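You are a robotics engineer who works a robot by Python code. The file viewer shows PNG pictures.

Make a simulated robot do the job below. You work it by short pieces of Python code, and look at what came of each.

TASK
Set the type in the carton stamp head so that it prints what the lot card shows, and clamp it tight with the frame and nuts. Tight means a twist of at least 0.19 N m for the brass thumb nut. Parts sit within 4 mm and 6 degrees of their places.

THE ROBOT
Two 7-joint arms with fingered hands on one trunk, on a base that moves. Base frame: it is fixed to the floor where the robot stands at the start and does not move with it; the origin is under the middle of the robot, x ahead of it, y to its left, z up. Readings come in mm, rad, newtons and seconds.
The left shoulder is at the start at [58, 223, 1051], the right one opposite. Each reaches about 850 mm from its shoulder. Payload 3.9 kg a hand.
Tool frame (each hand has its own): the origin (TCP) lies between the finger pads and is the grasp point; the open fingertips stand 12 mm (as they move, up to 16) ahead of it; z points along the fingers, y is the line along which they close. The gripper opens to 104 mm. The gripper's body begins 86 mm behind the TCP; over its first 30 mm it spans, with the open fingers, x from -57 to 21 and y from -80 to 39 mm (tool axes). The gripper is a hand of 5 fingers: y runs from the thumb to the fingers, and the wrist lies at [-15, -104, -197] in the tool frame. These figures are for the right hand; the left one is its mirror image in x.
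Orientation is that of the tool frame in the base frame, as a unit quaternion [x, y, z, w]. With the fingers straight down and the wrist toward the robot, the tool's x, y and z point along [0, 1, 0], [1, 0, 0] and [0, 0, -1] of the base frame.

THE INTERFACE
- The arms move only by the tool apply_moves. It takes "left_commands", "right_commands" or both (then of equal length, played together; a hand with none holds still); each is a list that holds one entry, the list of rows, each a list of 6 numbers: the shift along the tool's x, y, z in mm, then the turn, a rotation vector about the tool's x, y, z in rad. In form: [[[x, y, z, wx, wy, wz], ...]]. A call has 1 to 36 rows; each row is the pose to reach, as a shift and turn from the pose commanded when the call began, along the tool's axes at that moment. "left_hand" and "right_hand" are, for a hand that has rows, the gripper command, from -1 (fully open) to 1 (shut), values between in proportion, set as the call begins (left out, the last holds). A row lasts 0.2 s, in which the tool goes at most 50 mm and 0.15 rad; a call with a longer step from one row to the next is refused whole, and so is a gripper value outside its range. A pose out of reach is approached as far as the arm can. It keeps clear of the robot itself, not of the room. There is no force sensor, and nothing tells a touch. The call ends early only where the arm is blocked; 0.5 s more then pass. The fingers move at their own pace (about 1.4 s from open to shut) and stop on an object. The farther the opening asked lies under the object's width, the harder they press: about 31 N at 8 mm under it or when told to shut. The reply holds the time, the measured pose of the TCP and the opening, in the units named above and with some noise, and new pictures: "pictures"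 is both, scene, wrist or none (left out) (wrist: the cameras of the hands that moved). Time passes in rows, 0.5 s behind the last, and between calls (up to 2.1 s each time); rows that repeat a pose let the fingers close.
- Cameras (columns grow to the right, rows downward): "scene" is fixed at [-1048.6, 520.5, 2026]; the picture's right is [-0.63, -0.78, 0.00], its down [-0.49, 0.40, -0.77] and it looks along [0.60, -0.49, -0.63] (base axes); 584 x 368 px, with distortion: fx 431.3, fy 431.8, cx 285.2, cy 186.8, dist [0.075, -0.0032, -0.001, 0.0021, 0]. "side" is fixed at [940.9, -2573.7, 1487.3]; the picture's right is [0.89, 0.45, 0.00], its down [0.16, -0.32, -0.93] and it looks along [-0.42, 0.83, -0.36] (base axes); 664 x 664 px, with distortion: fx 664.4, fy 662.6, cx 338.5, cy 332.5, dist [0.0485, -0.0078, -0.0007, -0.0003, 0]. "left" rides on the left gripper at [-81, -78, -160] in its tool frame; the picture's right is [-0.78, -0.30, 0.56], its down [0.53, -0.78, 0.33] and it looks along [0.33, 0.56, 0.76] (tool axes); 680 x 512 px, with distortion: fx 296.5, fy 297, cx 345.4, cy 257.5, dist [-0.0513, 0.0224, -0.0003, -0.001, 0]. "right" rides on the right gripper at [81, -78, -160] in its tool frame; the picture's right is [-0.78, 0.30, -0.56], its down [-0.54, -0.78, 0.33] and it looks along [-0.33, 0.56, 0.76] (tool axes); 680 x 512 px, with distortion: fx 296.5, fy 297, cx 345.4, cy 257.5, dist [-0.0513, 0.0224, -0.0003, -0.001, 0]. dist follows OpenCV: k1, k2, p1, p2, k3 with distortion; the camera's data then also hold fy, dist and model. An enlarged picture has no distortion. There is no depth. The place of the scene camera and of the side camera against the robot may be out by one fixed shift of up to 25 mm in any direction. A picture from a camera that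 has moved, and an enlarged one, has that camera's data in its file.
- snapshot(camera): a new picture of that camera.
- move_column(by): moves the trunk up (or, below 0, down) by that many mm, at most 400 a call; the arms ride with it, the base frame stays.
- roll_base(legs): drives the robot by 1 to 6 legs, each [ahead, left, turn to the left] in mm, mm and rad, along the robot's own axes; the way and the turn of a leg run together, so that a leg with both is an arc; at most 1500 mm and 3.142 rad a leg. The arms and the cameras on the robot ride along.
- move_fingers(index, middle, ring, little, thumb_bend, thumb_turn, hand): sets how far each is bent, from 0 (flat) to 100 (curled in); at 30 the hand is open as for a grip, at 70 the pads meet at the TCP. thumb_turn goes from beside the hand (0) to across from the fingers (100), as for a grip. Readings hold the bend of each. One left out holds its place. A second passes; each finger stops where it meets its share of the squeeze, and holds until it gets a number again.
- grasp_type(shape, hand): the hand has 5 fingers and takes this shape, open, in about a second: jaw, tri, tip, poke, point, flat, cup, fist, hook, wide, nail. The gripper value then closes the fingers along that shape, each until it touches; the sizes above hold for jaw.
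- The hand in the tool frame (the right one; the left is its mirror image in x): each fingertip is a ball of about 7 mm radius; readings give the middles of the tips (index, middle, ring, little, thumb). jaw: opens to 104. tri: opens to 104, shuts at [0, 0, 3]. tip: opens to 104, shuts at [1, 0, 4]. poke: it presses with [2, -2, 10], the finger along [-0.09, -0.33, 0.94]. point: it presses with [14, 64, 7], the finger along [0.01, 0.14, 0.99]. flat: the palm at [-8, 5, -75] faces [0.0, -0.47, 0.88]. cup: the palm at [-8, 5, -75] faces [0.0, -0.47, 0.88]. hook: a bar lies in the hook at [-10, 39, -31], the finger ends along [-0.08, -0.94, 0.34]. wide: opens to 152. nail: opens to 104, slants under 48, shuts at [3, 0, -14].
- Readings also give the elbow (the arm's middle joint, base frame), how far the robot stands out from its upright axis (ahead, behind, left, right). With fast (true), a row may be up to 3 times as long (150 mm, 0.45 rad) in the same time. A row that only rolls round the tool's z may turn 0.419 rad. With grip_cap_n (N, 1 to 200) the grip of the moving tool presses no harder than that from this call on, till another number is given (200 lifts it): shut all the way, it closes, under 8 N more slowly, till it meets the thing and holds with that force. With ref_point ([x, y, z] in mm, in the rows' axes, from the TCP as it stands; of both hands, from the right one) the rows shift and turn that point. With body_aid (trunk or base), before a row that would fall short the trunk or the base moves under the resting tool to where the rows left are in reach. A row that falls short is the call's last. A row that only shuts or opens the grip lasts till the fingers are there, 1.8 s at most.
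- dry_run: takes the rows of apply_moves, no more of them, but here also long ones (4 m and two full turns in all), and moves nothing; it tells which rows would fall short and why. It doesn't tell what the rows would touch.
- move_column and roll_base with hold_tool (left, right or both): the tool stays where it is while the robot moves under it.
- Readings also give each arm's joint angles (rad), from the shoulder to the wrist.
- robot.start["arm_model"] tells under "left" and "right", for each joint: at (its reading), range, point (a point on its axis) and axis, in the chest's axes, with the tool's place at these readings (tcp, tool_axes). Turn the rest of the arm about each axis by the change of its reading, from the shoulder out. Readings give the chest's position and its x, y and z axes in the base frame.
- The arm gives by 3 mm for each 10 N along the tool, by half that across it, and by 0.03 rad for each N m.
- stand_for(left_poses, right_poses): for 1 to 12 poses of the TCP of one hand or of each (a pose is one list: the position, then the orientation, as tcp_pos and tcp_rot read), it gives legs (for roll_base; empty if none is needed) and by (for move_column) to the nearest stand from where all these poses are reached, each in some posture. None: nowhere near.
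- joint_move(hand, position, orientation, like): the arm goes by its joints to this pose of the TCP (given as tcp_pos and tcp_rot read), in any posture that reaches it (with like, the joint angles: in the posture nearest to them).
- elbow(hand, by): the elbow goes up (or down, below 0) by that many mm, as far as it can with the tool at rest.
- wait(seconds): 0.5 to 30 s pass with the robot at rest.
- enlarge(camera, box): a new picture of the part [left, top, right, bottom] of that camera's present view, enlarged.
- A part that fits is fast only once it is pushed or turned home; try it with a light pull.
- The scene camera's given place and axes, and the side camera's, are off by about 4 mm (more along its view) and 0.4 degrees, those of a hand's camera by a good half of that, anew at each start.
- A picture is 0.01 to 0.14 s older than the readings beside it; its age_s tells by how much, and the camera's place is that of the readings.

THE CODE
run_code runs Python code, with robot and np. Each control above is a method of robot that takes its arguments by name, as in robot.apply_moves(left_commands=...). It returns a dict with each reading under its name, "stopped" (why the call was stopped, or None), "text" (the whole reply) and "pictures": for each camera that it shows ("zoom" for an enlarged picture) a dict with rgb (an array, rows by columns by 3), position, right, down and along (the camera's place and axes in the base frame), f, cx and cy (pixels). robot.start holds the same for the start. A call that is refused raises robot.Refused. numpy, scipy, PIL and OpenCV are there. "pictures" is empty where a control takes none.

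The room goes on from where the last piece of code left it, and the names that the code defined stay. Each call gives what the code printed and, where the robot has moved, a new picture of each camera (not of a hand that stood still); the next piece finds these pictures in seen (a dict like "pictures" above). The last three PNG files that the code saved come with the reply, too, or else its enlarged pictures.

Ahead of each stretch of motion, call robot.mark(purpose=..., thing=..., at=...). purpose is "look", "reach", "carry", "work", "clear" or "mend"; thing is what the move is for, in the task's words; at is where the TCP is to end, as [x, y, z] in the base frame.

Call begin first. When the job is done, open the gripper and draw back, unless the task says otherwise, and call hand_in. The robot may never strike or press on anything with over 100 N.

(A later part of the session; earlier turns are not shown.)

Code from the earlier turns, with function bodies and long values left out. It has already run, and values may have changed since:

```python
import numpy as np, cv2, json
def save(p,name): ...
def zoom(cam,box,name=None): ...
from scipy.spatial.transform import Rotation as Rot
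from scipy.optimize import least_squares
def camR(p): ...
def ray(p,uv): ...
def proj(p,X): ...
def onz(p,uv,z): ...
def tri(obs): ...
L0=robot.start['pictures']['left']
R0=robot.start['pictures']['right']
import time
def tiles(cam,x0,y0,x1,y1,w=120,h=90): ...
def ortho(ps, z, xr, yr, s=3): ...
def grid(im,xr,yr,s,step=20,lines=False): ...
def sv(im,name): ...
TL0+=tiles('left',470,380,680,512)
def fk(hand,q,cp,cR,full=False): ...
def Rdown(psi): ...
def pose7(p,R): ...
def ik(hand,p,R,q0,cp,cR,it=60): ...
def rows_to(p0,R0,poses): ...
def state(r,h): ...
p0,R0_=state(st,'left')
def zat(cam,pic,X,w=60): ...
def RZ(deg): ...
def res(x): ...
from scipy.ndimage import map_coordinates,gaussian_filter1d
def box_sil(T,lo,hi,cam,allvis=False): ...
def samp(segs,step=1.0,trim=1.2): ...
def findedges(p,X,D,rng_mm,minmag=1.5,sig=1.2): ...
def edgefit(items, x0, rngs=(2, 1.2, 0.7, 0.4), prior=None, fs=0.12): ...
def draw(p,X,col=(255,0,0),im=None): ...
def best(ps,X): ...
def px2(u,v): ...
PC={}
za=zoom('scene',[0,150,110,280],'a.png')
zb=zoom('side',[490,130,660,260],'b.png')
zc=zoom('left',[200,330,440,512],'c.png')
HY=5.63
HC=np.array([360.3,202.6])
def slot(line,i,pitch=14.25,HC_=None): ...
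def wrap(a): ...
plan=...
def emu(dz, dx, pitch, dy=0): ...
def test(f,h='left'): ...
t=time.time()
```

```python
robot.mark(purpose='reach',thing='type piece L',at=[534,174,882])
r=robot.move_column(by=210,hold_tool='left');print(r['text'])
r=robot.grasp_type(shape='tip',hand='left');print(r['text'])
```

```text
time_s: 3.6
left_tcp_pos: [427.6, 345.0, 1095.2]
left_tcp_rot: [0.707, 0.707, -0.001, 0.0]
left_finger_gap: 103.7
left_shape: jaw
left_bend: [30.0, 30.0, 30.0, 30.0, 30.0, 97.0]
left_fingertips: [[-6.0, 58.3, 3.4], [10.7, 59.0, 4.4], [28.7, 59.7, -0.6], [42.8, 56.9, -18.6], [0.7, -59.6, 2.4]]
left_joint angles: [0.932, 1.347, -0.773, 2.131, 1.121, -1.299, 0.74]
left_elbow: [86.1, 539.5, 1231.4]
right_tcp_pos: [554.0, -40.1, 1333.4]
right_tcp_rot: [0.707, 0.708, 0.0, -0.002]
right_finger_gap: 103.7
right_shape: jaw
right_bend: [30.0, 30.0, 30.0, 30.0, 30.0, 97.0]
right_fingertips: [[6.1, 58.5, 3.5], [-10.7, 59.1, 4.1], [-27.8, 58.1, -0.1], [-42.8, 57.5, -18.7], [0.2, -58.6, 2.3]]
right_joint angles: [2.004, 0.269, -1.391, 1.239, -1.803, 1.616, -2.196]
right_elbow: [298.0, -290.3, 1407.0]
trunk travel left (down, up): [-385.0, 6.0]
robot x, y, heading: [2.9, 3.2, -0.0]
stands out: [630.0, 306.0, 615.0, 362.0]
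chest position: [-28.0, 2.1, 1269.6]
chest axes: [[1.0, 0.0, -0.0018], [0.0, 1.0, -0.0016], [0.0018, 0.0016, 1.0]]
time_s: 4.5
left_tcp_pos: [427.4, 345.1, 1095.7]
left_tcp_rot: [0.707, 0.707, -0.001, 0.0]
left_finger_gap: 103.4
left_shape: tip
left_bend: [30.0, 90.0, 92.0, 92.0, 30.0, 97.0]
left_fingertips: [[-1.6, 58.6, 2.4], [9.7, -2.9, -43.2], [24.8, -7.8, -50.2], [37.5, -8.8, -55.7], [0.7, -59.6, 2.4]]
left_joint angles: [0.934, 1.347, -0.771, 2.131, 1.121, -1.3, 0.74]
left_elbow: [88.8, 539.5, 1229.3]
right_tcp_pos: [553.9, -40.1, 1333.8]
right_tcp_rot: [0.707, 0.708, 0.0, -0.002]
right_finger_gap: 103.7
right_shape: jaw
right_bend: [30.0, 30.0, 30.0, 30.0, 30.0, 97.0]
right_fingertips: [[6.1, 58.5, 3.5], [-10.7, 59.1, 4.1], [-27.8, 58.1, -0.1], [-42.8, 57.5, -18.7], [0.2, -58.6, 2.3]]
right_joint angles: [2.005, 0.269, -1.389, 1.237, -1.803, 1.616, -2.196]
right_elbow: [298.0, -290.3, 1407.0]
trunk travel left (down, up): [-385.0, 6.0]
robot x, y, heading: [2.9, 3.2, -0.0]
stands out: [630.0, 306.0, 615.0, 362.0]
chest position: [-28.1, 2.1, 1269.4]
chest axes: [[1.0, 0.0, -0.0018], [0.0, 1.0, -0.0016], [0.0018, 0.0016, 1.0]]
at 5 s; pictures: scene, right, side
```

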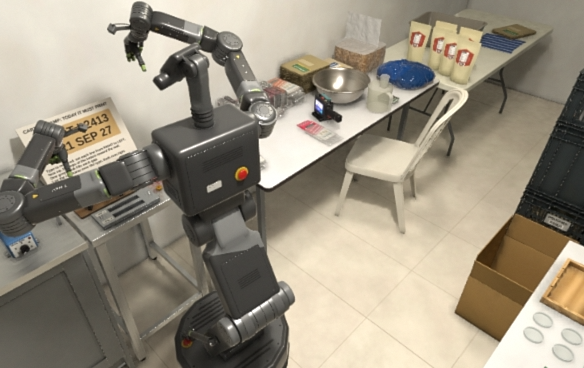

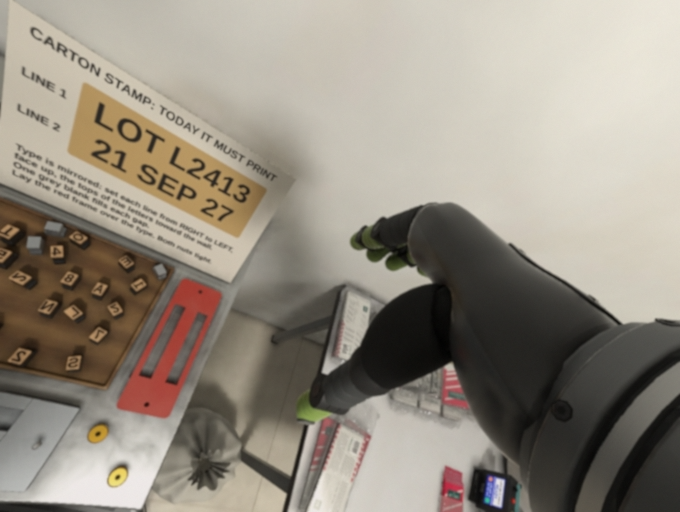

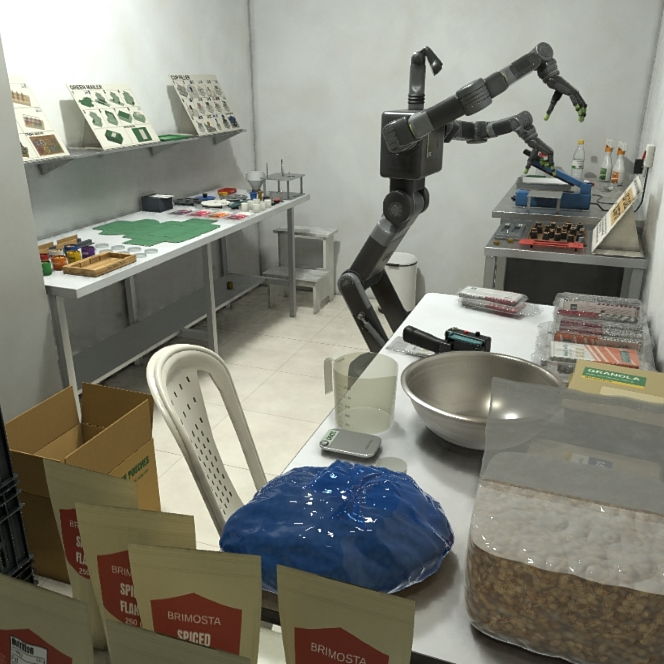

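```python
p0,R0_=state(r,'left')
print(test(lambda p,R:(np.array(p,float),R)))
def rectdist(pt,pc,ha=9,hb=7):
    l=RZ(pc[2])[:2,:2].T@(np.array(pt)-pc[:2]);d=np.abs(l)-[ha,hb];return np.linalg.norm(np.maximum(d,0))+min(max(d),0)
left_=set(PC)
for k,ln,i,fl in plan:
    left_.discard(k);x,y,ph=PC[k];o=[]
    for s_ in(1,-1):
        pts=[np.array([x,y])+s_*d*RZ(ph)[:2,0] for d in(20,24)]
        o.append(min((round(min(rectdist(pt,PC[j]) for pt in pts)-7,1),j) for j in left_))
    print(k,o)
zl=zoom('left',[250,180,450,450],'a.png')
TR1=tiles('right',0,270,230,512)
xr=(290,700);yr=(-40,280)
sv(grid(ortho(TR1,875,xr,yr,3),xr,yr,3),'b.png')
```

```text
[('O', ' row 4 (row 4: joint 4 at its end (1 is at the shoulder); short by 37.0 mm and 0.0 rad; another posture'), ('b3', ' row 4 (row 4: the arm is stretched; short by 21.0 mm and 0.0 rad; another posture of the arm reaches t'), ('E', ' row 4 (row 4: the arm is stretched; short by 12.0 mm and 0.0 rad; another posture of the arm reaches t'), ('b1', ' row 4 (row 4: the arm is stretched; short by 45.0 mm and 0.035 rad; another posture of the arm reaches'), ('2b', ' row 4 (row 4: the arm is stretched; short by 48.0 mm and 0.0 rad; another posture of the arm reaches t')]
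L2 [(np.float64(-2.6), 'N'), (np.float64(11.9), '7')]
O [(np.float64(-1.1), 'b1'), (np.float64(27.1), '4')]
T [(np.float64(2.5), '5'), (np.float64(19.5), 'b1')]
b2 [(np.float64(2.6), 'b1'), (np.float64(13.4), '5')]
L1 [(np.float64(25.7), '5'), (np.float64(11.1), 'P')]
2a [(np.float64(17.6), 'N'), (np.float64(3.7), '5')]
4 [(np.float64(4.7), 'b1'), (np.float64(9.8), '8')]
1b [(np.float64(61.1), 'J'), (np.float64(21.0), '3')]
3 [(np.float64(34.3), 'U'), (np.float64(26.7), 'U')]
2c [(np.float64(32.1), 'N'), (np.float64(49.3), 'U')]
1a [(np.float64(2.4), 'b3'), (np.float64(12.7), '2b')]
b3 [(np.float64(24.2), 'E'), (np.float64(50.4), 'E')]
S [(np.float64(11.2), '7'), (np.float64(48.1), '7')]
E [(np.float64(51.6), 'A'), (np.float64(40.5), 'A')]
P [(np.float64(43.2), '5'), (np.float64(76.0), 'b1')]
b1 [(np.float64(46.5), '5'), (np.float64(67.0), '5')]
2b [(np.float64(20.3), '7'), (np.float64(1.7), 'A')]
7 [(np.float64(40.8), 'A'), (np.float64(64.8), 'N')]
at 5 s; pictures: scene, side, a.png, b.png
```

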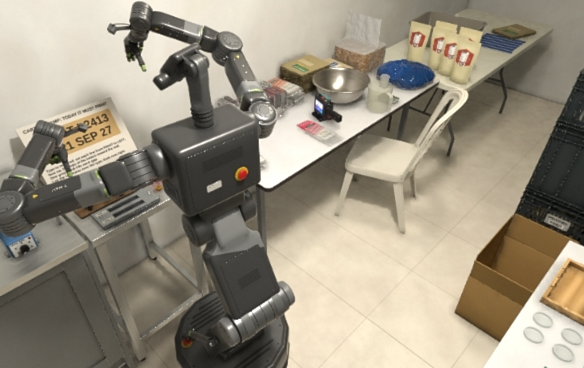

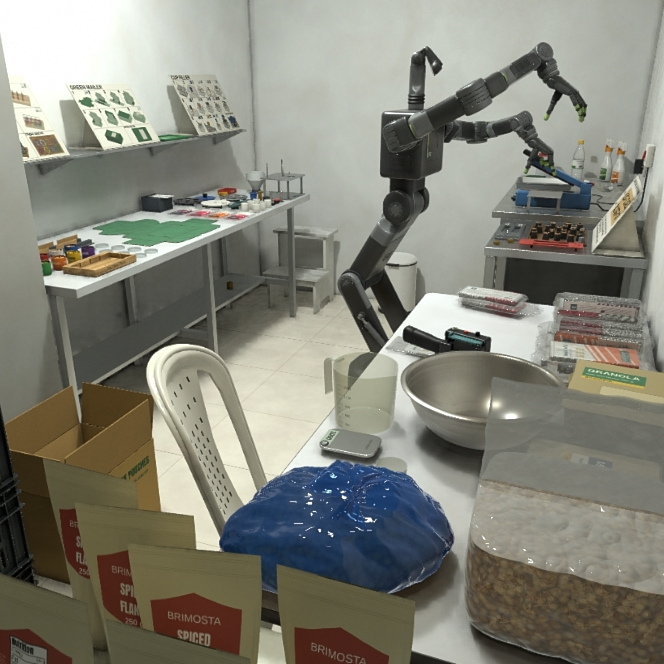

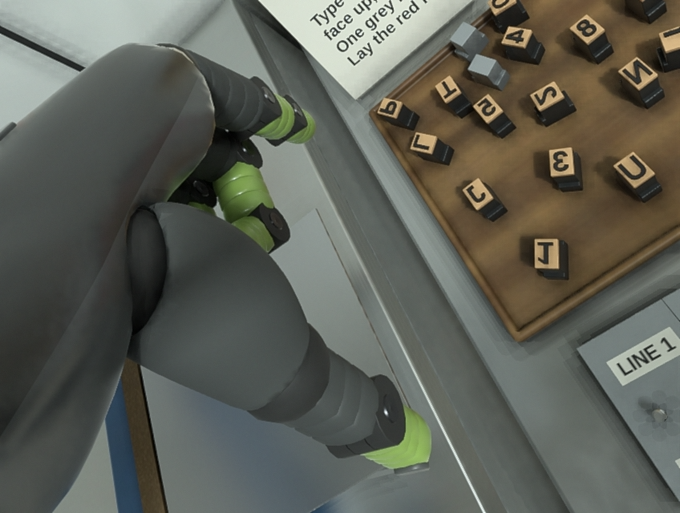

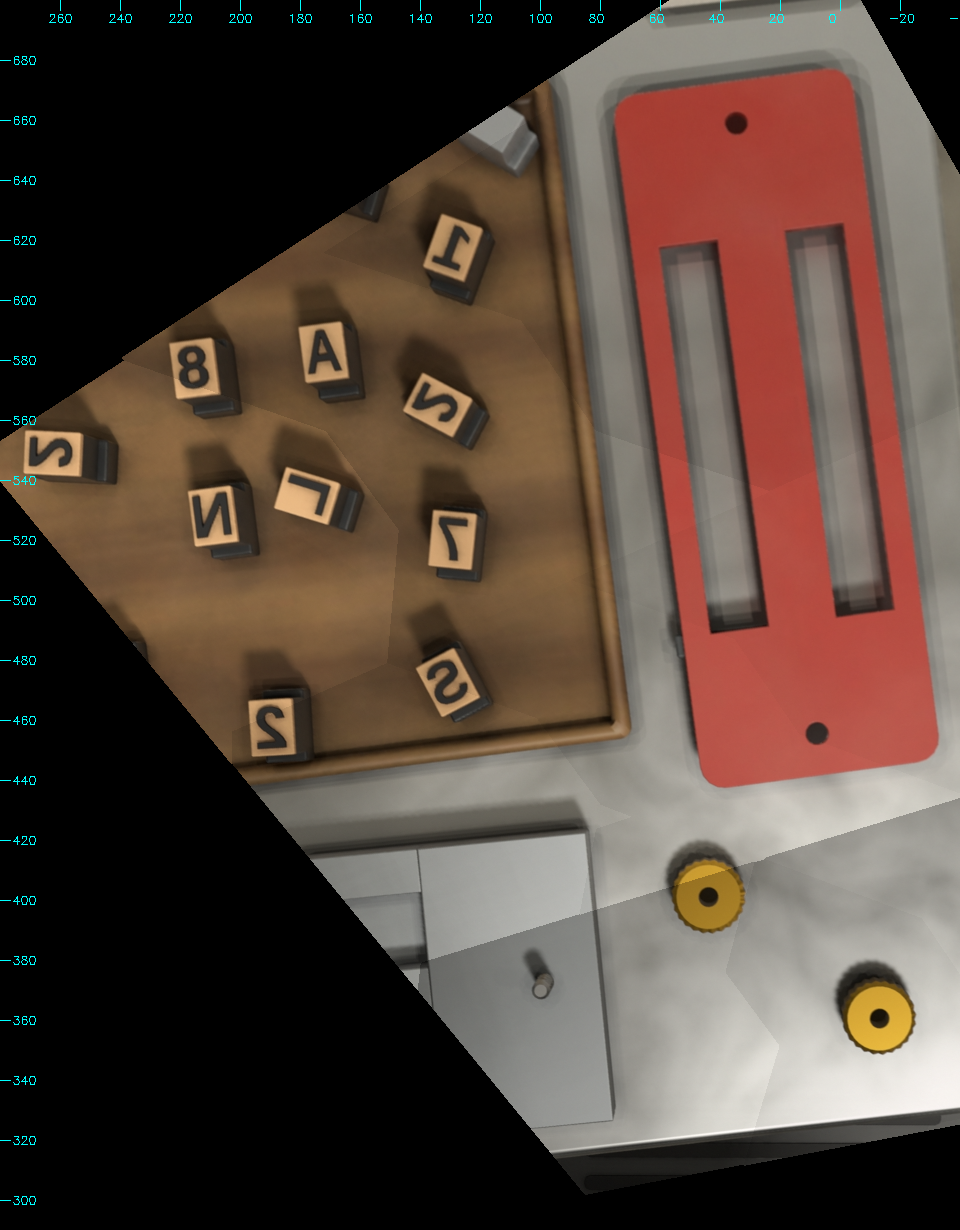

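```python
from scipy.spatial.transform import Slerp
CMD={'left':(np.array([427.5,344.6,1096.0]),Rdown(0))}
LAST={'r':r}; LOG=[]
def Rt(psi,tilt=0): return Rdown(psi)@Rot.from_rotvec([0,np.radians(-tilt),0]).as_matrix()  # tilt>0: wrist leans to tool +x
def gv(gap): return float(np.clip(1-2*gap/104,-1,1))
def seg(a,b,step=40,ang=0.135,n=None):
    (pa,Ra),(pb,Rb)=a,b;pa=np.array(pa,float);pb=np.array(pb,float)
    rv=Rot.from_matrix(Ra.T@Rb).as_rotvec()
    n=n or max(1,int(np.ceil(max(np.linalg.norm(pb-pa)/step,np.linalg.norm(rv)/ang))))
    return [(pa+(pb-pa)*t,Ra@Rot.from_rotvec(rv*t).as_matrix()) for t in np.linspace(0,1,n+1)[1:]]
def run(poses,grip=None,cap=None,h='left',dry=False,**kw):
    out=None
    for i in range(0,len(poses),36):
        ch=poses[i:i+36]; rows=rows_to(*CMD[h],ch)
        # rows of more than pi: keep the rotation vector continuous
        a={h+'_commands':[rows]}
        if dry: return robot.dry_run(**a)['text'].split('\n')[0]
        if grip is not None and i==0: a[h+'_hand']=grip
        if cap is not None: a['grip_cap_n']=cap
        out=robot.apply_moves(**a,**kw); LAST['r']=out
        p,R=state(out,h); CMD[h]=(np.array(ch[-1][0],float),ch[-1][1])
        e=p-CMD[h][0]; er=np.degrees(Rot.from_matrix(R@CMD[h][1].T).as_rotvec())
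        LOG.append((CMD[h],(p,R),out[h+'_joint angles']))
        print('t',out['time_s'],'tcp',p,'err',e,'deg',er,'gap',out[h+'_finger_gap'],'elb',out[h+'_elbow'],'STOP' if out['stopped'] else '',out['stopped'] or '')
        if out['stopped']: print(out['text']); raise RuntimeError('stopped')
    return out
V=[dict(name='start',tiles=TL0,base=L0)]
print(Rt(0,15)@[0,0,-1])
poses=seg(CMD['left'],([534,174.4,930],Rt(73.3)),step=32)
print(run(poses,dry=True))
r=run(poses,grip=gv(26));print(r['left_fingertips'],r['chest position'])
```

```text
[0.   0.26 0.97]
every row is in reach
t 7.7 tcp [532.7 173.  931.4] err [-1.3 -1.4  1.4] deg [ 0.15  0.21 -0.1 ] gap 28.1 elb [281.3, 300.7, 1104.1]  
[[-0.6, 20.6, 4.5], [8.7, -3.9, -47.5], [24.8, -7.0, -55.5], [35.3, -7.3, -61.2], [0.2, -20.4, 3.1]] [-26.3, 0.4, 1272.4]
at 8 s; pictures: scene, left, side
```

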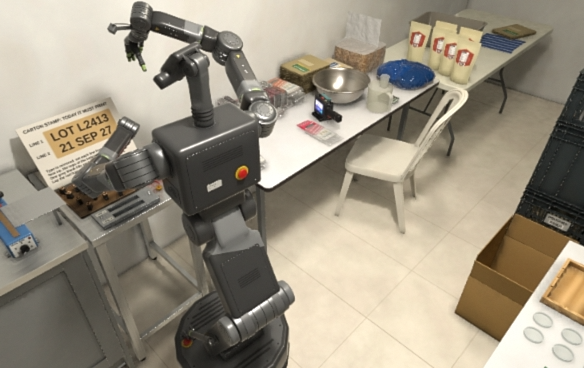

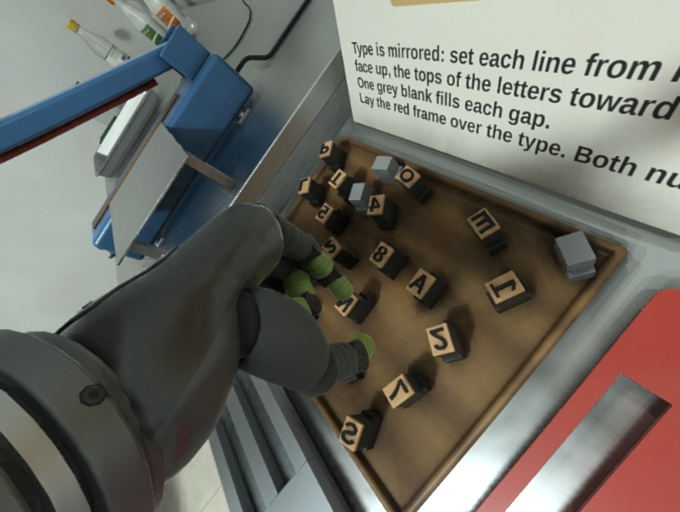

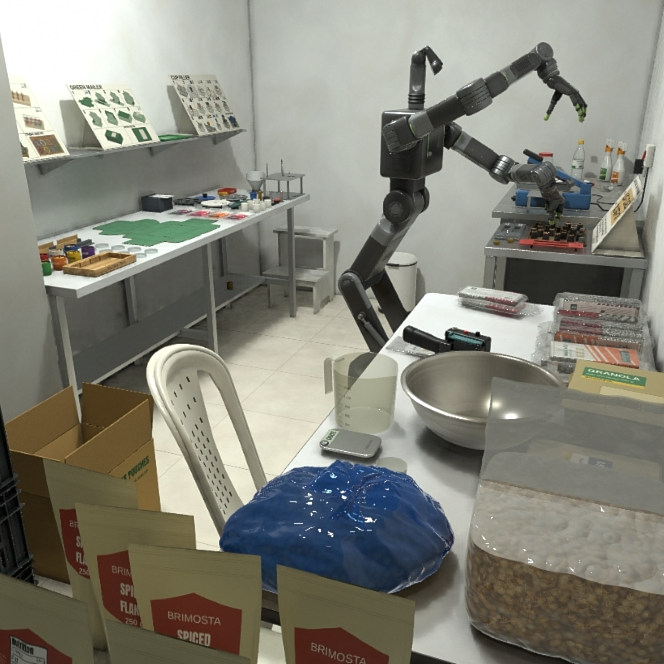

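```python
L1_=seen['left']
T1=tiles('left',290,130,620,470)
V.append(dict(name='hovL2',tiles=T1,base=L1_))
z=zoom('left',[290,230,450,370])
im=z['rgb'].copy()
for k,v in PC.items():
    u,w=proj(z,[v[0],v[1],887])[0];cv2.circle(im,(int(u),int(w)),3,(255,0,0),-1);cv2.putText(im,k,(int(u)+4,int(w)),0,0.6,(255,255,0),1)
p,R=state(r,'left')
for f in r['left_fingertips']:
    X=p+R@f;u,w=proj(z,X)[0];cv2.circle(im,(int(u),int(w)),int(7*z['f']/np.linalg.norm(X-z['position'])),(0,255,255),1)
sv(im,'a.png')
xr=(430,690);yr=(80,380)
sv(grid(ortho(T1,887,xr,yr,4),xr,yr,4),'b.png')
```

```text
at 8 s; pictures: a.png, b.png
```

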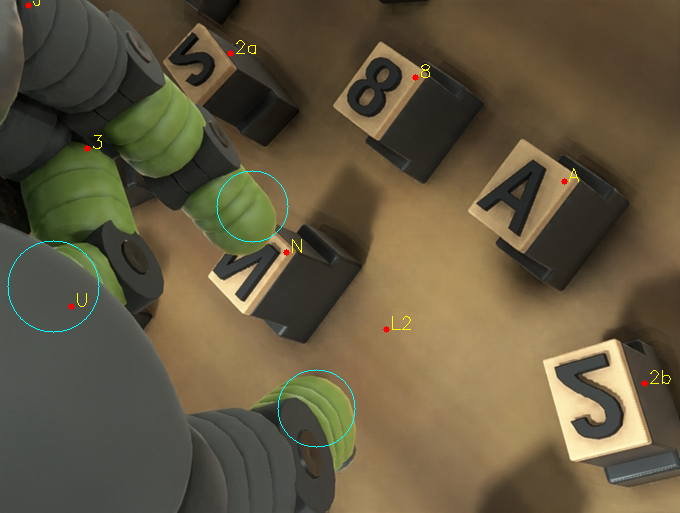

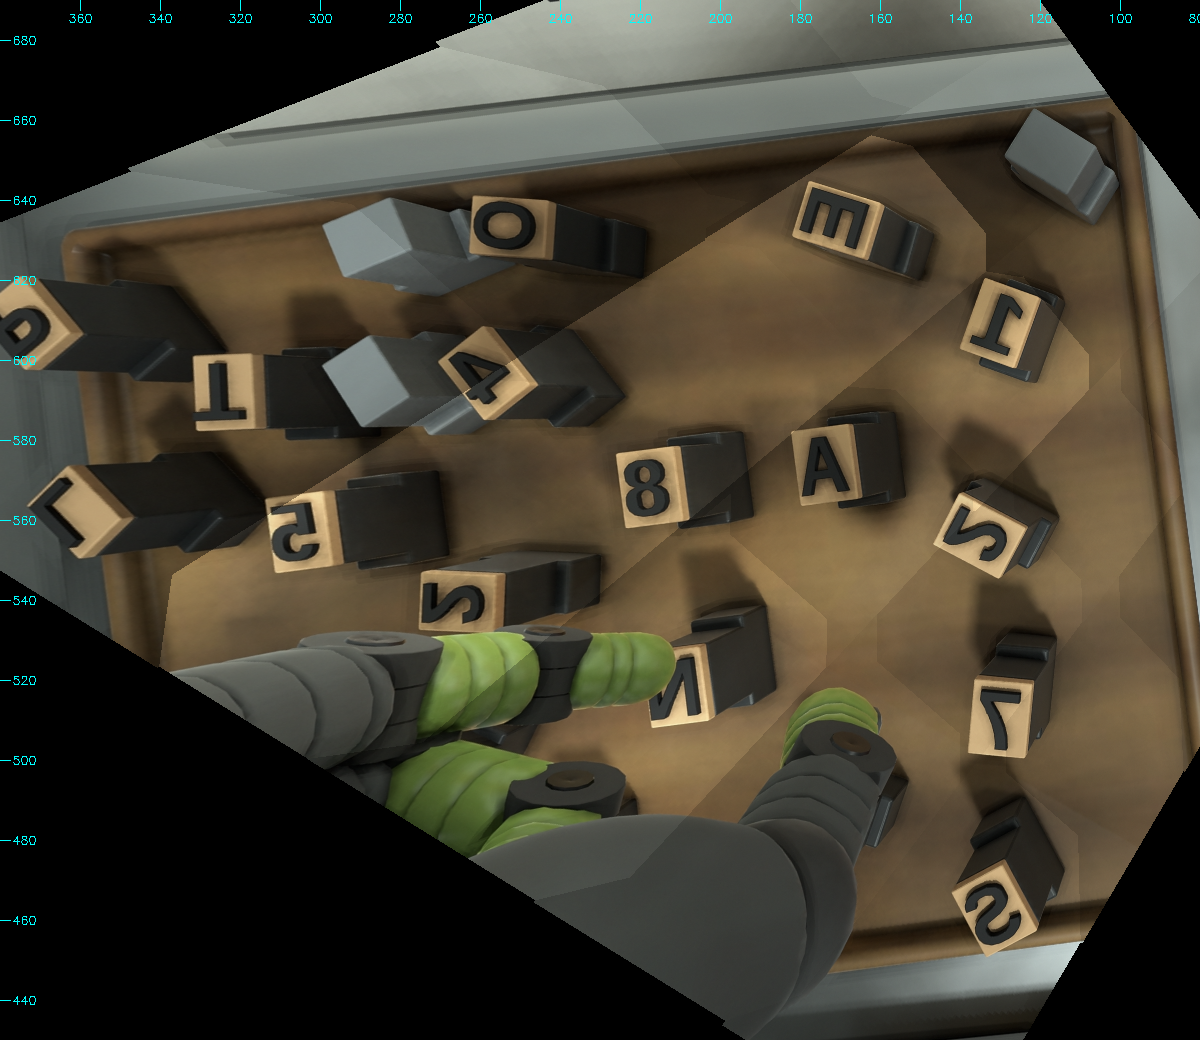

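```python
a=zoom('right',[0,220,200,400],'a.png')
b=zoom('side',[520,205,600,262],'b.png')
c=zoom('left',[320,290,420,365],'c.png')
```

```text
at 8 s; pictures: a.png, b.png, c.png
```

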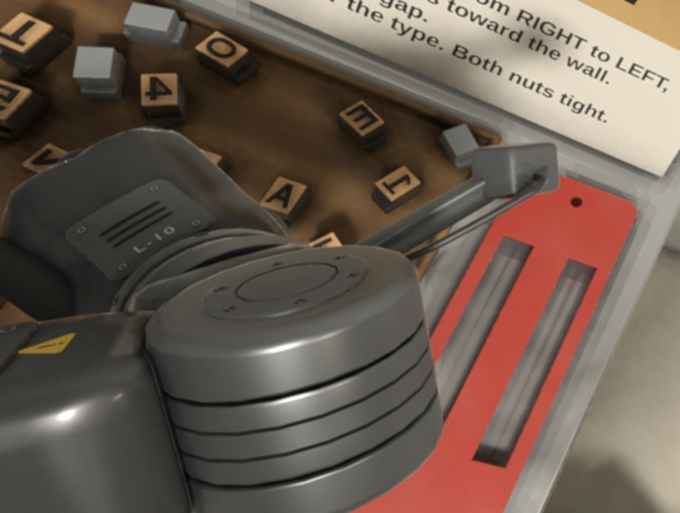

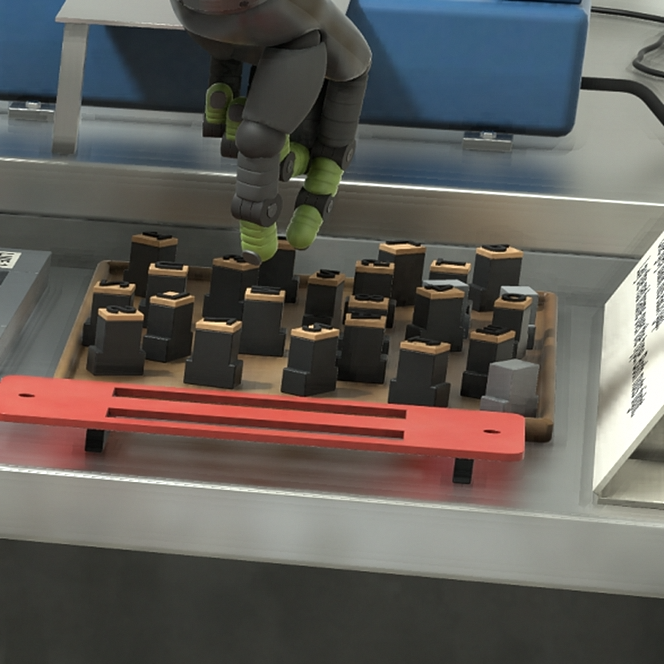

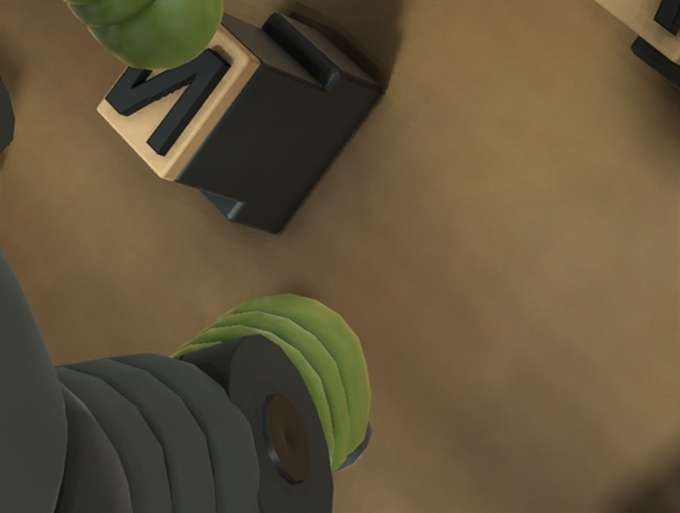

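```python
def findedges(p,X,D,rng_mm,minmag=1.5,sig=1.2,inside=None,feat=None):
    uv=proj(p,X);t=proj(p,X+0.1*D)-uv;t/=np.linalg.norm(t,axis=1)[:,None]+1e-9;n=np.c_[-t[:,1],t[:,0]]
    if inside is not None:
        n*=np.sign(((uv-proj(p,inside))*n).sum(1))[:,None]
    sc=p['f']/np.median((X-p['position'])@p['along']); r=max(3,int(rng_mm*sc))
    s_=np.arange(-r-4,r+5);h,w=p['rgb'].shape[:2]
    fl=p['rgb'].astype(np.float32)
    prof=0
    for o in(-2,-1,0,1,2):
        pts=uv[:,None]+s_[None,:,None]*n[:,None]+o*t[:,None]
        prof=prof+cv2.remap(fl,pts[...,0].astype(np.float32),pts[...,1].astype(np.float32),cv2.INTER_LINEAR,borderMode=cv2.BORDER_REPLICATE)/5
    if feat is None: g=np.linalg.norm(gaussian_filter1d(np.sqrt(prof*255),sig,axis=1,order=1),axis=2)
    else: g=np.maximum(0,-gaussian_filter1d(prof@np.array(feat,np.float32),sig,axis=1,order=1))
    gw=g*np.exp(-0.5*(s_/(r*0.9))**2); gw[:,:3]=0;gw[:,-3:]=0
    k=gw.argmax(1).clip(1,len(s_)-2);i=np.arange(len(k))
    a,b,c=g[i,k-1],g[i,k],g[i,k+1];off=np.clip(0.5*(a-c)/(a-2*b+c-1e-9),-1,1)
    e=uv+(s_[k]+off)[:,None]*n
    ok=(b>minmag)&(b>=a)&(b>=c)&(uv[:,0]>4)&(uv[:,0]<w-5)&(uv[:,1]>4)&(uv[:,1]<h-5)
    return e,n,ok,sc
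TAN=(2,0,-1)
def corr(p,d):
    q={k:v for k,v in p.items()};R=camR(p);U,_,Vt=np.linalg.svd(R);R=U@Vt
    q['position']=p['position']+R@d[:3];R=R@cv2.Rodrigues(np.array(d[3:6],float)/1000)[0]
    q['right'],q['down'],q['along']=R.T;return q
CAP=[9.0,7.0,2.0]
def capfit(p,v,z,rngs=(2.5,1.5,0.8,0.5),search=0):
    v=np.array(v,float)
    Pm,Dm=samp(box_sil((RZ(v[2]),np.array([v[0],v[1],z])),[-CAP[0],-CAP[1],-CAP[2]],[CAP[0],CAP[1],0],p['position']),step=0.8)
    fn=lambda x:(Pm@RZ(x[2]).T+[x[0],x[1],z],Dm@RZ(x[2]).T)
    x=v
    for rg in rngs:
        e,n,ok,sc=findedges(p,*fn(x),rg,minmag=6,inside=[x[0],x[1],z-1],feat=TAN)
        if ok.sum()<15: return None
        s=least_squares(lambda x:(((proj(p,fn(x)[0])-e)*n).sum(1)/sc)[ok],x,loss='cauchy',f_scale=max(0.1,rg*0.25));x=s.x
    good=np.zeros(len(ok),bool);good[ok]=np.abs(s.fun)<0.35
    return dict(x=x,q=good.mean(),Pm=Pm[good],e=e[good],n=n[good],sc=sc,p=p,X=fn(x)[0])
def crop(p,X,c,size=200,mm=36):
    im=draw(p,X);u,w=proj(p,c)[0];sc=p['f']/((np.array(c)-p['position'])@p['along']);n=int(mm*sc)
    return cv2.resize(cv2.getRectSubPix(im,(n,n),(float(u),float(w))),(size,size),interpolation=cv2.INTER_AREA)
def sheet(ims,name,n=7):
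    ims=ims+[ims[0]*0]*(-len(ims)%n);sv(np.vstack([np.hstack(ims[i:i+n]) for i in range(0,len(ims),n)]),name)
man={'T':(223,392),'L1':(72,508),'O':(505,226),'4':(483,373),'E':(834,216),'1a':(998,322),'2b':(981,530),'7':(1001,718),'S':(995,910),'5':(298,532),'8':(647,488),'A':(824,465),'2a':(455,601),'P':(25,322)}
OBS=[];ims=[]
for k in PC:
    if k[0]=='b' or k=='L2':continue
    f=capfit(best(TL0,[*PC[k][:2],887]),PC[k],887)
    if f and f['q']>0.6: OBS.append((0,k,f))
for k,uv in man.items():
    v=px2(*uv)+[PC[k][2]];f=capfit(best(T1,[*v[:2],887]),v,887)
    if f: print(k,f['x'],round(f['q'],2));ims.append(crop(f['p'],f['X'],[*f['x'][:2],887]))
    if f and f['q']>0.45: OBS.append((1,k,f))
sheet(ims,'a.png');print([(a,b,round(f['q'],2)) for a,b,f in OBS if a==0])
```

```text
T [ 592.53  323.22 -177.6 ] 0.46
L1 [ 562.09  360.29 -135.65] 0.5
O [633.62 252.06  86.28] 0.5
4 [596.67 258.23  38.43] 0.5
E [635.29 170.31  72.85] 0.23
1a [609.89 130.39 -19.72] 0.36
2b [ 556.21  134.74 -117.88] 0.37
7 [510.08 129.89  -5.27] 0.68
S [461.83 131.57  28.44] 0.53
5 [556.75 304.35   7.66] 0.46
8 [567.92 217.06   7.4 ] 0.5
A [573.53 173.41   7.36] 0.37
2a [539.27 266.31 -92.18] 0.47
P [ 610.34  373.94 -139.85] 0.49
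[(0, 'P', np.float64(0.78)), (0, 'T', np.float64(0.78)), (0, 'L1', np.float64(0.78)), (0, '1a', np.float64(0.78)), (0, '2c', np.float64(0.63)), (0, '1b', np.float64(1.0)), (0, '5', np.float64(0.76)), (0, '8', np.float64(0.76)), (0, 'N', np.float64(0.76)), (0, 'J', np.float64(0.73)), (0, 'U', np.float64(0.78))]
at 8 s; pictures: a.png
```

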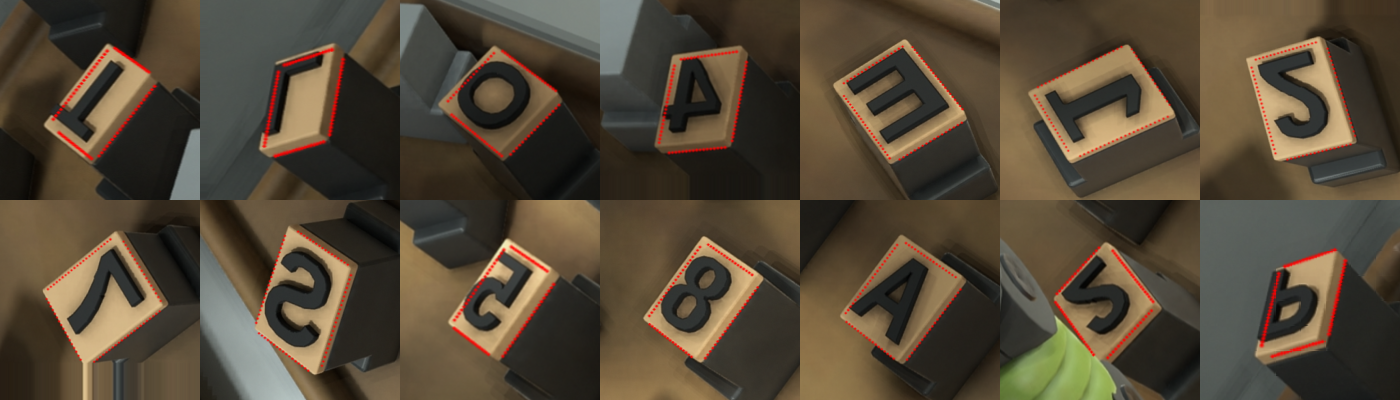

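```python
cen0={k:[*PC[k][:2],887] for k in man}
cen1={k:px2(*uv)+[887] for k,uv in man.items()}
ks=list(man)
def res(x):
    d=x[:6];z=x[6];a=corr(L0,d);b=corr(L1_,d)
    A=onz(a,proj(L0,[cen0[k] for k in ks]),z);B=onz(b,proj(L1_,[cen1[k] for k in ks]),z)
    return np.r_[(A-B)[:,:2].ravel()/0.6,d[:3]/2.5,d[3:]/4]
s=least_squares(res,[0]*6+[890]);print(s.x,np.std(s.fun));DL=s.x[:6];ZT=s.x[6]
PC0={k:v.copy() for k,v in PC.items()}
for k in PC: PC[k][:2]=onz(corr(L0,DL),proj(L0,[*PC0[k][:2],887]),ZT)[0,:2]
def collect(vi,keys,qmin=0.55,rngs=(1.5,0.8,0.5)):
    v=V[vi];out=[];ims=[]
    for k in keys:
        raw=best(v['tiles'],[*PC[k][:2],ZT]);p=corr(raw,DL+v.get('d',0))
        u,w=proj(p,[*PC[k][:2],ZT])[0]
        if not(30<u<650 and 30<w<480):continue
        f=capfit(p,PC[k],ZT,rngs)
        if f:
            f['raw']=raw;ims.append(crop(p,f['X'],[*f['x'][:2],ZT]))
            if f['q']>qmin: out.append((vi,k,f))
    return out,ims
def BA(OBS,verbose=True):
    global DL,ZT
    ks=sorted({k for _,k,_ in OBS});vs=sorted({v for v,_,_ in OBS})
    def unpack(x): return x[:6],x[6],x[7:10],x[10:10+6*len(vs)].reshape(-1,6),x[10+6*len(vs):].reshape(-1,3)
    def res(x):
        d,z,cap,dv,pc=unpack(x);r=[d[:3]/2.5,d[3:]/4,(dv[:,:3]/0.35).ravel(),(dv[:,3:]/1.5).ravel(),(cap-[9,7,2])/[0.15,0.15,1]]
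        for v,k,f in OBS:
            c=pc[ks.index(k)];p=corr(f['raw'],d+dv[vs.index(v)])
            Pm=f['Pm'].copy();
            for a in range(3):
                m=np.abs(np.abs(Pm[:,a])-f['cap'][a])<1e-6;Pm[m,a]=np.sign(Pm[m,a])*cap[a]
            X=Pm@RZ(c[2]).T+[c[0],c[1],z]
            r.append(((proj(p,X)-f['e'])*f['n']).sum(1)/f['sc']/0.25)
        return np.concatenate(r)
    x0=np.r_[DL,ZT,CAP,np.ravel([V[v].get('d',np.zeros(6)) for v in vs]),np.ravel([PC[k] for k in ks])]
    s=least_squares(res,x0,loss='soft_l1',x_scale='jac');d,z,cap,dv,pc=unpack(s.x)
    DL=d.copy();ZT=z;CAP[:]=list(cap)
    for v,a in zip(vs,dv):V[v]['d']=a.copy()
    for k,c in zip(ks,pc):PC[k]=c.copy()
    sd=np.sqrt(np.diag(np.linalg.inv(s.jac.T@s.jac)))
    if verbose: print('DL',DL,'ZT',round(ZT,2),'cap',cap,'rms',round(np.std(s.fun)*0.25,3),'sd',sd[:7],'\n',dv)
lets=[k for k in PC if k[0]!='b' and k!='L2']
for it in range(3):
    o0,i0=collect(0,lets,0.45);o1,i1=collect(1,list(man),0.45);OBS=o0+o1
    for o in OBS:o[2]['cap']=list(CAP)
    print(len(o0),len(o1),np.mean([o[2]['q'] for o in OBS]));BA(OBS)
sheet(i0+i1,'a.png')
```

```text
[  0.93  -1.    -0.24  -0.3    1.4    0.78 895.68] 0.662474227324031
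20 14 0.8193815987933636
DL [ 0.96 -1.32 -0.14 -1.39  0.91  2.03] ZT 895.63 cap [8.98 6.89 2.57] rms 0.049 sd [1.76 1.37 2.07 2.54 1.81 3.32 2.81] 
 [[ 0.   -0.01 -0.04 -0.58  0.78 -0.09]
 [ 0.02 -0.01  0.03  0.37 -0.62  0.35]]
20 14 0.9215686274509803
DL [ 0.83 -1.29 -0.07 -1.53  1.    1.97] ZT 895.77 cap [8.97 6.87 2.62] rms 0.054 sd [1.73 1.36 2.06 2.54 1.87 3.32 2.78] 
 [[-0.   -0.02 -0.04 -0.6   1.11 -0.06]
 [ 0.02 -0.01  0.04  0.37 -0.88  0.32]]
20 14 0.918552036199095
DL [ 0.83 -1.28 -0.07 -1.52  1.03  1.94] ZT 895.76 cap [8.97 6.87 2.63] rms 0.054 sd [1.73 1.36 2.06 2.54 1.87 3.31 2.78] 
 [[-0.   -0.02 -0.04 -0.61  1.09 -0.05]
 [ 0.02 -0.01  0.04  0.37 -0.85  0.3 ]]
at 8 s; pictures: a.png
```

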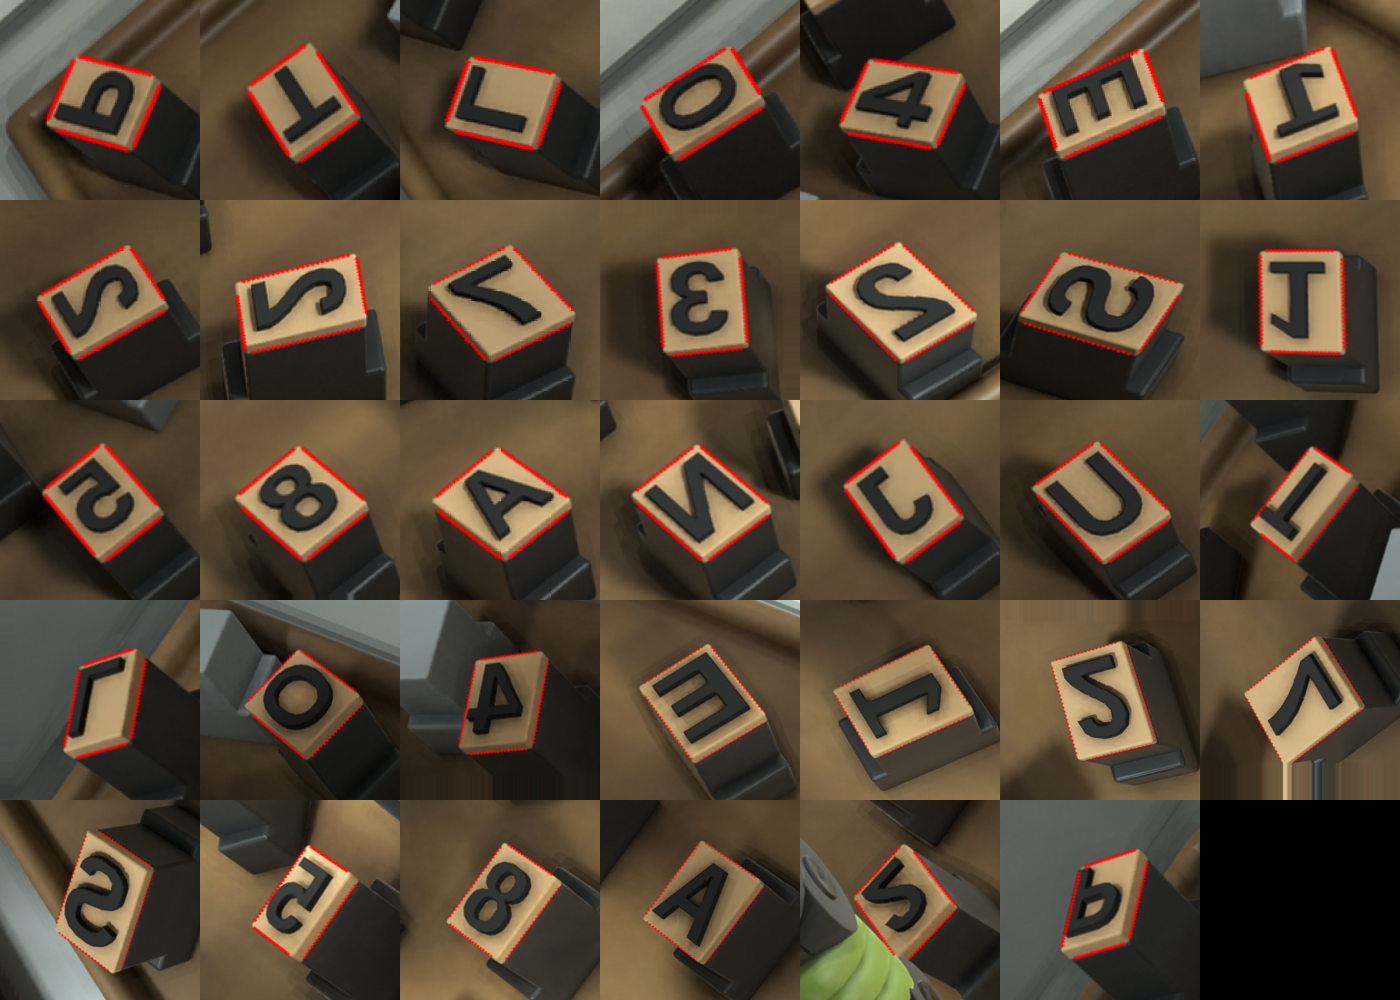

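```python
for k in PC:
    if k[0]=='b': PC[k][:2]=onz(corr(L0,DL),proj(L0,[*PC0[k][:2],887]),ZT-3)[0,:2]
print({k:v.round(1).tolist() for k,v in PC.items()})
a=zoom('left',[335,335,405,388],'a.png')
zs2=zoom('side',[526,226,566,256])
im=zs2['rgb'].copy()
for k,v in PC.items():
    u,w=proj(zs2,[v[0],v[1],ZT])[0];cv2.circle(im,(int(u),int(w)),3,(255,0,0),-1);cv2.putText(im,k,(int(u)+4,int(w)),0,0.6,(255,255,0),1)
sv(im,'b.png')
c=zoom('scene',[60,160,170,230],'c.png')
```

```text
{'P': [609.9, 360.9, -140.1], 'T': [593.3, 313.2, -177.6], 'L1': [564.7, 349.0, -136.0], 'O': [632.7, 245.1, 86.1], '4': [597.7, 251.2, 38.3], 'E': [634.4, 166.9, 72.7], '1a': [609.6, 128.0, -19.9], '2a': [542.9, 257.6, -92.6], '2b': [558.7, 132.8, -117.8], 'L2': [529.4, 174.9, 73.3], '7': [515.0, 128.0, -5.5], '3': [496.4, 273.5, -26.0], '2c': [454.1, 186.4, 3.4], 'S': [468.8, 129.4, 28.0], '1b': [449.1, 310.9, 151.5], '5': [559.7, 295.3, 7.4], '8': [570.4, 211.6, 7.5], 'A': [575.7, 169.8, 7.3], 'N': [522.5, 205.4, 7.3], 'J': [506.6, 331.2, 7.4], 'U': [469.4, 241.2, 7.4], 'b1': [631.3, 282.4, 112.9], 'b2': [596.4, 282.8, 32.9], 'b3': [651.8, 116.3, 58.4]}
at 8 s; pictures: a.png, b.png, c.png
```

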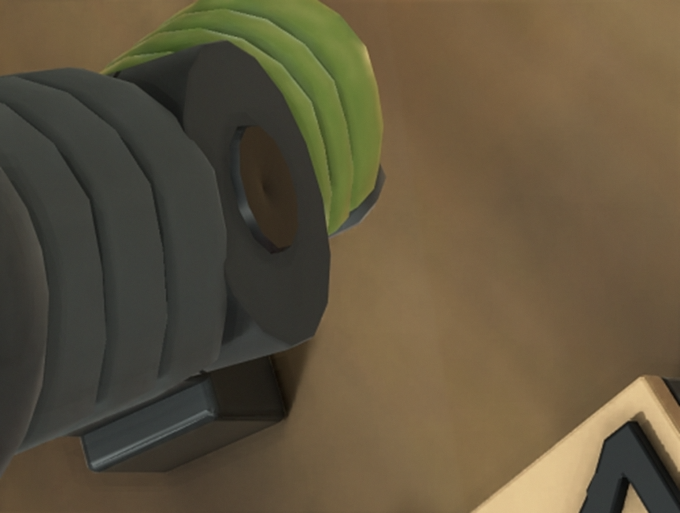

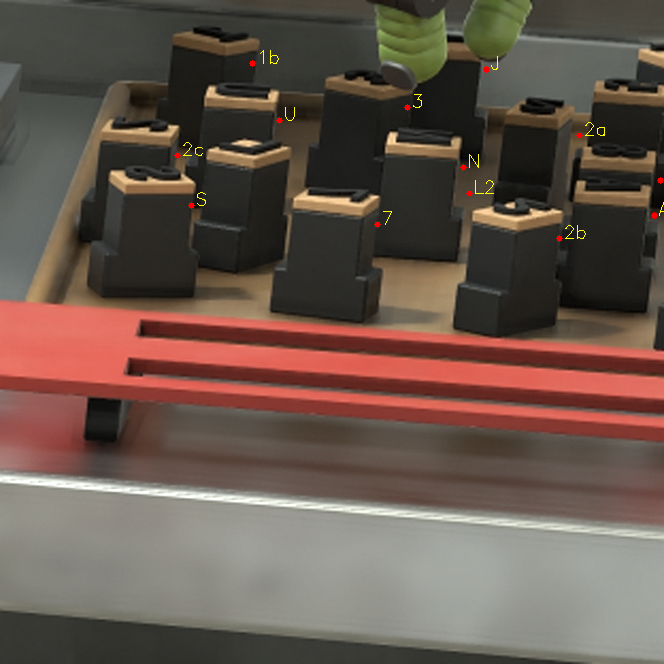

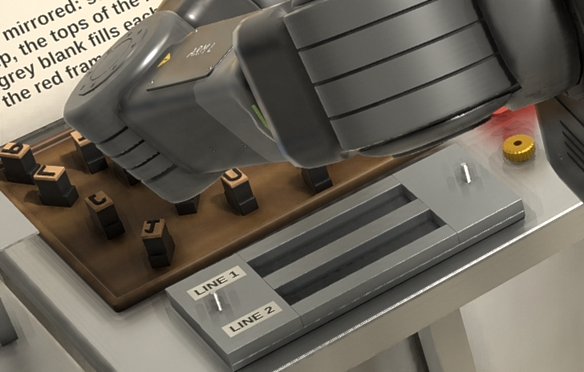

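```python
ac=corr(a,DL+V[1]['d'])
def res(x):
    f=lambda l:np.array([x[0],x[1],ZT])+RZ(x[2])@np.array(l)
    return (proj(ac,[f([-12,7,11-30]),f([-12,-7,11-30]),f([-12,-7,-30])])-[[88,473],[219,418],[290,413]]).ravel()
s=least_squares(res,[484,172,73]);print(s.x,s.fun)
print(onz(zs2,[248+42,149+24],ZT))
PC['L2']=s.x.copy()
x,y,ph=PC['L2']
for s_ in(1,-1):
    pts=[np.array([x,y])+s_*d*RZ(ph)[:2,0] for d in(20,24)]
    print(min((round(min(rectdist(pt,PC[j]) for pt in pts)-7,1),j) for j in PC if j!='L2'))
robot.mark(purpose='reach',thing='type piece L',at=[x,y,ZT-4])
r=run(seg(CMD['left'],([x,y,ZT+17],Rt(ph)),step=28))
z=zoom('left',[300,270,420,360]);im=z['rgb'].copy();sv(im,'a.png')
```

```text
[484.15 174.61  70.67] [ 0.05 -0.01  1.56 -3.6  -1.65  3.76]
[[483.81 179.16 895.76]]
(np.float64(15.2), 'N')
(np.float64(5.5), 'S')
t 8.6 tcp [484.2 173.2 913.6] err [ 0.05 -1.41  0.84] deg [-0.06 -0.34  0.33] gap 28.1 elb [275.3, 336.8, 1115.7]
at 9 s; pictures: scene, left, side, a.png
```

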